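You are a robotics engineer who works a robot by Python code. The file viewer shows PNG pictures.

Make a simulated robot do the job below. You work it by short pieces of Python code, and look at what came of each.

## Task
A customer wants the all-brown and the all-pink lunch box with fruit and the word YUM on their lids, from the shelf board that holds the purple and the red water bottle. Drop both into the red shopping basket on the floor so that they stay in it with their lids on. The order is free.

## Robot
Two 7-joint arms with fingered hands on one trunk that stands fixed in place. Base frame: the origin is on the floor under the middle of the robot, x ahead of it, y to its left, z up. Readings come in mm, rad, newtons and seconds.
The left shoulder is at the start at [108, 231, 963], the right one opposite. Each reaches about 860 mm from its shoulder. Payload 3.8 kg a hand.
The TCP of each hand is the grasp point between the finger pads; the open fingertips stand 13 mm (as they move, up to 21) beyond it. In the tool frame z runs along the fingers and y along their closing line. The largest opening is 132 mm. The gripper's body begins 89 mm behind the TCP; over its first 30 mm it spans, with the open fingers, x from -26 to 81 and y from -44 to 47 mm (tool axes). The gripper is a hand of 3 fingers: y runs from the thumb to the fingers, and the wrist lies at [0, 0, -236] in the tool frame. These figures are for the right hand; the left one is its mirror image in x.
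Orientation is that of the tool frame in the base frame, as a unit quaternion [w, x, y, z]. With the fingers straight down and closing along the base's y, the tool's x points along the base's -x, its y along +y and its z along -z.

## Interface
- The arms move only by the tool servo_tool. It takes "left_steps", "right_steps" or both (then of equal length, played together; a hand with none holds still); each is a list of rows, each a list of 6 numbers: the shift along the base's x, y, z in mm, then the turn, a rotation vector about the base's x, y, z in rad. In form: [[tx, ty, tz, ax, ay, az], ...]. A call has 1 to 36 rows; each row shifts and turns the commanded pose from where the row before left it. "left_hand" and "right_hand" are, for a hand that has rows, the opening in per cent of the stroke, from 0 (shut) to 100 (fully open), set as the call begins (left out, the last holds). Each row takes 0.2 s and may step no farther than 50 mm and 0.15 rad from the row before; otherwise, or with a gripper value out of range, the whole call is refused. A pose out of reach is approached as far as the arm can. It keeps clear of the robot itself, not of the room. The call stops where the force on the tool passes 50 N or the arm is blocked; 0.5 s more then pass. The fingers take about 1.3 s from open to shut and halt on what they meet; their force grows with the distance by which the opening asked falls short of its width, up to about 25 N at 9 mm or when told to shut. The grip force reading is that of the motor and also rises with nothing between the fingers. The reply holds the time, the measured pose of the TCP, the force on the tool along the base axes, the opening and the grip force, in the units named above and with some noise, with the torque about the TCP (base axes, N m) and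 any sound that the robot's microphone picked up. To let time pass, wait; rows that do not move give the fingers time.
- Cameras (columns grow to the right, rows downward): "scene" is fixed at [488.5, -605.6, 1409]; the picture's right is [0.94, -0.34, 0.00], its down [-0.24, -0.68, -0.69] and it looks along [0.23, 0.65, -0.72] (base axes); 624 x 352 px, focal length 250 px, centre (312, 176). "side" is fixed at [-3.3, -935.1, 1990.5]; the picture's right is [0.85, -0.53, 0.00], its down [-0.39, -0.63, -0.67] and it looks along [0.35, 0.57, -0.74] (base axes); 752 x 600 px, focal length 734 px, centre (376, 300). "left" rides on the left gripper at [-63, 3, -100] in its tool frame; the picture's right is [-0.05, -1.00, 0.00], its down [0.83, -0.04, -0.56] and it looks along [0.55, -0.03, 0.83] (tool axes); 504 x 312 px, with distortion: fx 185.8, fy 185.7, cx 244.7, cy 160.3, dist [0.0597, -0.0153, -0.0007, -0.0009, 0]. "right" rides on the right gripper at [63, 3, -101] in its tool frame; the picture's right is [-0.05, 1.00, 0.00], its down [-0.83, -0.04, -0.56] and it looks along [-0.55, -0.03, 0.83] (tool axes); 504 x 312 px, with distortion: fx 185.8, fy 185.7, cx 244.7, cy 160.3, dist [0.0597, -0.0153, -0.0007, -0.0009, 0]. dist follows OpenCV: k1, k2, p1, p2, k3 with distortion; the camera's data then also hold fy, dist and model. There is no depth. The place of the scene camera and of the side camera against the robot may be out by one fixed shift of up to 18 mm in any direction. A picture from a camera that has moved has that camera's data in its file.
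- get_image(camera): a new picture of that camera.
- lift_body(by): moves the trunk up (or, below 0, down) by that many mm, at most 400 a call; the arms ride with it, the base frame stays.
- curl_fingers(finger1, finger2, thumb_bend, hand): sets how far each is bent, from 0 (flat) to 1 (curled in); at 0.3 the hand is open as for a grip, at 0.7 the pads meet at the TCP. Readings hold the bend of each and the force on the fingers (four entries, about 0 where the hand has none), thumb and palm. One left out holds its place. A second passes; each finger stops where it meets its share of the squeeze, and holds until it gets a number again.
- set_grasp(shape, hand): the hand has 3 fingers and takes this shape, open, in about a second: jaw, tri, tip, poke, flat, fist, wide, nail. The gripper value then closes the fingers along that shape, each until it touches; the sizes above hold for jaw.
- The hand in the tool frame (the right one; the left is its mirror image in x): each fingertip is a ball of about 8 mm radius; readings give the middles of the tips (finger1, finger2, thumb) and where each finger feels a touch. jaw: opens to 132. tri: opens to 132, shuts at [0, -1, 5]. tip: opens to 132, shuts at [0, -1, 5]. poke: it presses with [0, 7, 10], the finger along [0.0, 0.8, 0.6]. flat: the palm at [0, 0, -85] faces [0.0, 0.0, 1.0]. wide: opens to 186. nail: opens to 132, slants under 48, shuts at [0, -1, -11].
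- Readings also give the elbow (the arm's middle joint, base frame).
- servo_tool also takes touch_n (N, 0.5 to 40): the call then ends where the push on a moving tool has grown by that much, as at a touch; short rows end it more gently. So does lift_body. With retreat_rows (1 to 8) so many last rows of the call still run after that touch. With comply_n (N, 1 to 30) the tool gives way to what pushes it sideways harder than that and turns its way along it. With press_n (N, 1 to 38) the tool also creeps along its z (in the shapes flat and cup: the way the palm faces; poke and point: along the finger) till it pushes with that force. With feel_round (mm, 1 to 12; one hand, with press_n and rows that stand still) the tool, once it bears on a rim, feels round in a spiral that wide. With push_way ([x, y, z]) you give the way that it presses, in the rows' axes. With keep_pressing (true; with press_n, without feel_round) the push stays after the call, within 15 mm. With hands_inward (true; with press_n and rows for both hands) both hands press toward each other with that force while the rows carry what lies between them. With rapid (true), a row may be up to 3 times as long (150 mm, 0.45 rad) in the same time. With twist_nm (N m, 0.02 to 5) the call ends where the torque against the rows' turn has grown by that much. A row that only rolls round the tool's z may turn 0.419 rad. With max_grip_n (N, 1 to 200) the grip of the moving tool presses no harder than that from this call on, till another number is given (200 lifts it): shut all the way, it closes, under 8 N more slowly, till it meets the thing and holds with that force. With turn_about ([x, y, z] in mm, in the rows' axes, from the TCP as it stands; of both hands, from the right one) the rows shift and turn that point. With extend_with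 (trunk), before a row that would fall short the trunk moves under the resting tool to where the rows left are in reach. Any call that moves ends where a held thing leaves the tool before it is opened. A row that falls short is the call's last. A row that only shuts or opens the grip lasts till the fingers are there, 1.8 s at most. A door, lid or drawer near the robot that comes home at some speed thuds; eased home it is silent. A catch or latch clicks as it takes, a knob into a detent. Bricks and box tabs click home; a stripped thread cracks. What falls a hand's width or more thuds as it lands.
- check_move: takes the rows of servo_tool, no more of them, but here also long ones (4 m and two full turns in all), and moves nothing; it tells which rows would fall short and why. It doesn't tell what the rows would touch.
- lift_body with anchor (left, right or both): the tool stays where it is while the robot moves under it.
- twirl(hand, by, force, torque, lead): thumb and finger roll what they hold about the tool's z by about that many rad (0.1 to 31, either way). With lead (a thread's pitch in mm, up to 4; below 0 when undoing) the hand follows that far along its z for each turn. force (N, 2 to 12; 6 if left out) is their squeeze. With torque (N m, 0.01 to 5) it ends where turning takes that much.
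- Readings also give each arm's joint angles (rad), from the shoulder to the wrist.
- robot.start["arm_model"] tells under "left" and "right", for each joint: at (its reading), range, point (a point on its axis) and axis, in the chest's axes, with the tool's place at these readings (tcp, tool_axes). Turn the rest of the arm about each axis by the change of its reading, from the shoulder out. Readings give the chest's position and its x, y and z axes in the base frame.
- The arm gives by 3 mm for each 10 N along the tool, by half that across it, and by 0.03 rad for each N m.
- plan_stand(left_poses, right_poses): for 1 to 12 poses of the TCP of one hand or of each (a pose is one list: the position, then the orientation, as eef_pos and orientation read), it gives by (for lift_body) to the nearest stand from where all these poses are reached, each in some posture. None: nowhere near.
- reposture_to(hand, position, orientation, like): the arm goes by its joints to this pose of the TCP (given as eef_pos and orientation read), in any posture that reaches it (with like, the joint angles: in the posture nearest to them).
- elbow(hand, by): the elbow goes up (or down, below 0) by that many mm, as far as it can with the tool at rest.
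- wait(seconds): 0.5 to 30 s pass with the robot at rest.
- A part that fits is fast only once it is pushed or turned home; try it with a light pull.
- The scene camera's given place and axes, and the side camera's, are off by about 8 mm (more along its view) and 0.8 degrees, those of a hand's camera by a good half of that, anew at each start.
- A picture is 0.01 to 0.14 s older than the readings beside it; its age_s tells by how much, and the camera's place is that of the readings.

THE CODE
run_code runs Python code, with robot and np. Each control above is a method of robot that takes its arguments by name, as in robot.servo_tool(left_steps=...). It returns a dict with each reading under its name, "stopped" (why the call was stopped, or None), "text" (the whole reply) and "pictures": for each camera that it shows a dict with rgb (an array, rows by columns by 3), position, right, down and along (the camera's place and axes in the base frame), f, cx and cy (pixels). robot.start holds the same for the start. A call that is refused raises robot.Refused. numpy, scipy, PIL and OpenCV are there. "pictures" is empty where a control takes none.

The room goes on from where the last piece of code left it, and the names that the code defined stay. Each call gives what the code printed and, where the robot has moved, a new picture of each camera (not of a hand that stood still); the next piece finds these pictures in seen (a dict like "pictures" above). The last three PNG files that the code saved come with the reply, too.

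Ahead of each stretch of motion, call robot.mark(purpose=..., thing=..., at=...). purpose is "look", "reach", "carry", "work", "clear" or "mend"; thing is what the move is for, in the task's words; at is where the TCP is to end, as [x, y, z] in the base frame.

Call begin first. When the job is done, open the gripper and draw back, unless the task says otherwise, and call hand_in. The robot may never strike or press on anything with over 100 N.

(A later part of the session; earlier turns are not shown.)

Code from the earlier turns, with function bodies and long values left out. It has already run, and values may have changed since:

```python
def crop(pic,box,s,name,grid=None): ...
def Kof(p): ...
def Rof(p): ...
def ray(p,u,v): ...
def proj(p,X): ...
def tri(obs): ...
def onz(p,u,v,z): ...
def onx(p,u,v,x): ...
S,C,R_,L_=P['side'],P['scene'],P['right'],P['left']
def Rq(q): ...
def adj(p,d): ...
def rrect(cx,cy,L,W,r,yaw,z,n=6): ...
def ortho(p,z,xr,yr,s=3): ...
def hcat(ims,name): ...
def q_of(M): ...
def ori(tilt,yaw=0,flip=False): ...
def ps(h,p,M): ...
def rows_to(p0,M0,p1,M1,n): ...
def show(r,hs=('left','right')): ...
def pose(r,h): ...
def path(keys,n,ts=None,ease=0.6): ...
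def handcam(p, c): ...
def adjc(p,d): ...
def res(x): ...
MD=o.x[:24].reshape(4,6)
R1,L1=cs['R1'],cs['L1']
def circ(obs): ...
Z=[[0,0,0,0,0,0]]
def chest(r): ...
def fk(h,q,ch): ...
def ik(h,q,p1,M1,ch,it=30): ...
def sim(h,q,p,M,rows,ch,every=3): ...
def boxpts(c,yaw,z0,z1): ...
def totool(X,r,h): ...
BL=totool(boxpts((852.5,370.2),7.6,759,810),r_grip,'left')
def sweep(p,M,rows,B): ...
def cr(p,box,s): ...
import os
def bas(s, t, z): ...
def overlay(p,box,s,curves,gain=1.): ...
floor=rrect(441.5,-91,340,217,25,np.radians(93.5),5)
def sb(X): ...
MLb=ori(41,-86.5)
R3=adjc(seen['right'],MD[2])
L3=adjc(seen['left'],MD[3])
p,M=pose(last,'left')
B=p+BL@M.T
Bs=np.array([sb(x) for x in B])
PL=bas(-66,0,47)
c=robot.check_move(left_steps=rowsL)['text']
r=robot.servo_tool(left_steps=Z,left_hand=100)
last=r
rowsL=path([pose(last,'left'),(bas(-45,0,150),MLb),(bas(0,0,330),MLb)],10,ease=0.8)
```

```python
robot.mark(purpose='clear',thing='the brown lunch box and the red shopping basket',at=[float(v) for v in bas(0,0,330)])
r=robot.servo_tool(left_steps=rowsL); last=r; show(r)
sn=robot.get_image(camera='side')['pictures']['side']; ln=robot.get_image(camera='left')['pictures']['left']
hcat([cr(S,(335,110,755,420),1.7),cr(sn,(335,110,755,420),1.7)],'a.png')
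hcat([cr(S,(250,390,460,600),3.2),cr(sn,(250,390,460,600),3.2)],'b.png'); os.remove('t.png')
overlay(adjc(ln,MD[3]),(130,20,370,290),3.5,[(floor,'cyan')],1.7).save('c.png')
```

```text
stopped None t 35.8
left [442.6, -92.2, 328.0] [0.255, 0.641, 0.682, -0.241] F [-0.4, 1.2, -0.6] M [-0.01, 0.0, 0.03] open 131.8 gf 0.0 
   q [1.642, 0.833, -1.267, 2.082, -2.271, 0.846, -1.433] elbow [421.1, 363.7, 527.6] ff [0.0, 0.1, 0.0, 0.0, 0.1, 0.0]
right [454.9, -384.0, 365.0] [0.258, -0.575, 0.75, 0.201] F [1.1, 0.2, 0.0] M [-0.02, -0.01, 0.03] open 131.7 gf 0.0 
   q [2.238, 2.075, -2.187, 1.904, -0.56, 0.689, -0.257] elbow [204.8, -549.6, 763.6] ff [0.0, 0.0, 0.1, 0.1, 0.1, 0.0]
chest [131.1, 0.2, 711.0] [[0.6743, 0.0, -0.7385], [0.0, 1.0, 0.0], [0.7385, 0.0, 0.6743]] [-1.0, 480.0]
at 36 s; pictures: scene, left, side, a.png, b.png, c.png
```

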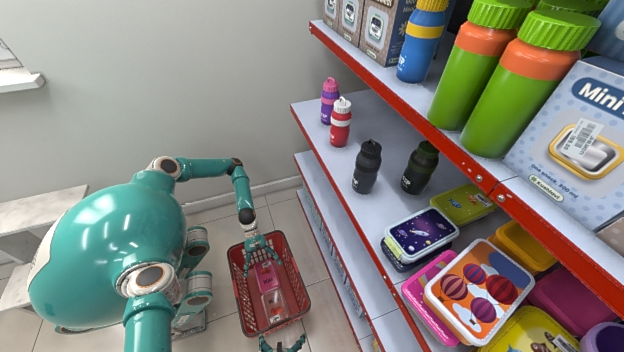

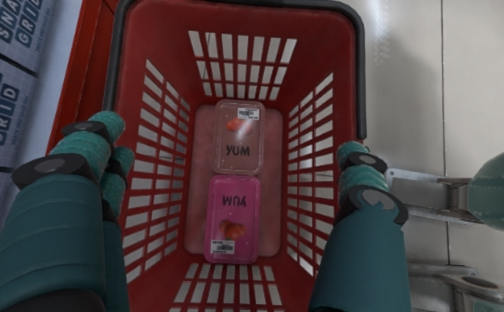

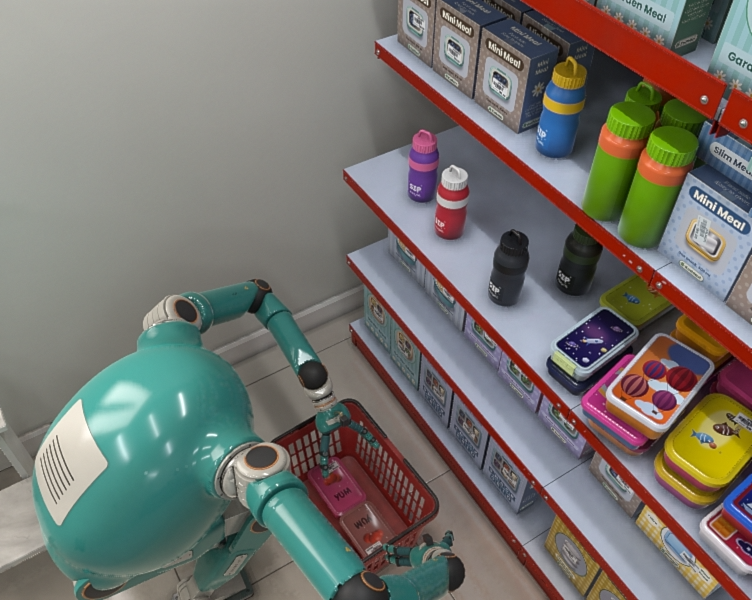

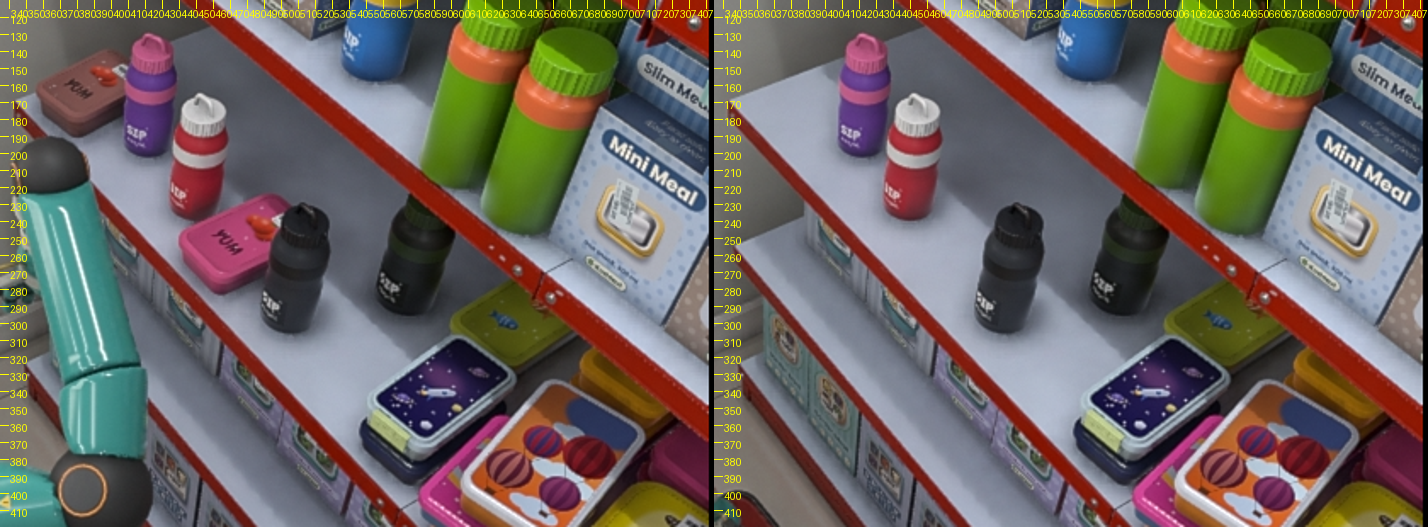

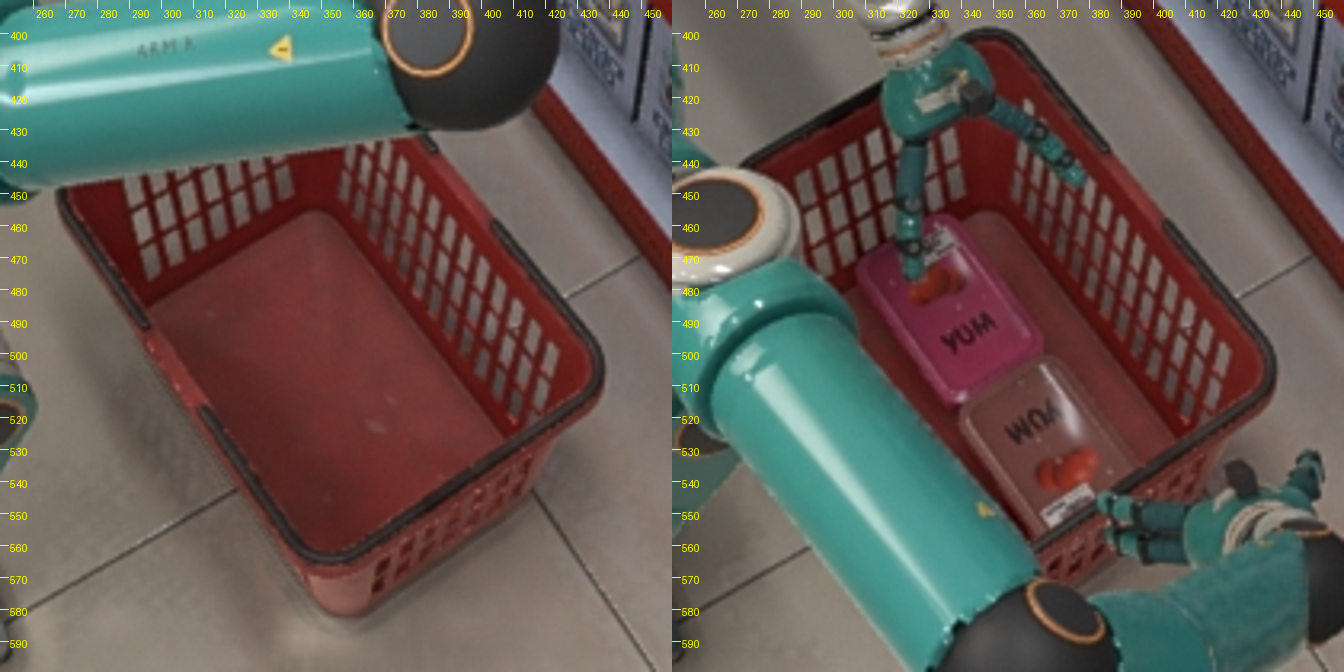

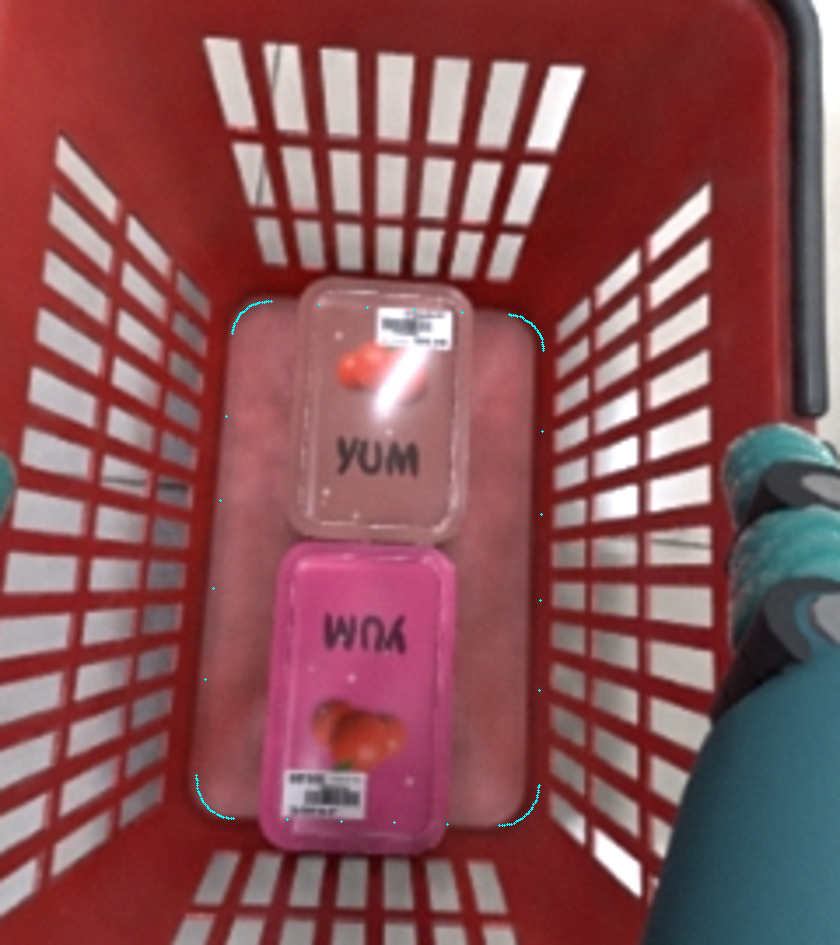

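Request:
hand_in()

```text
Handed in.
```

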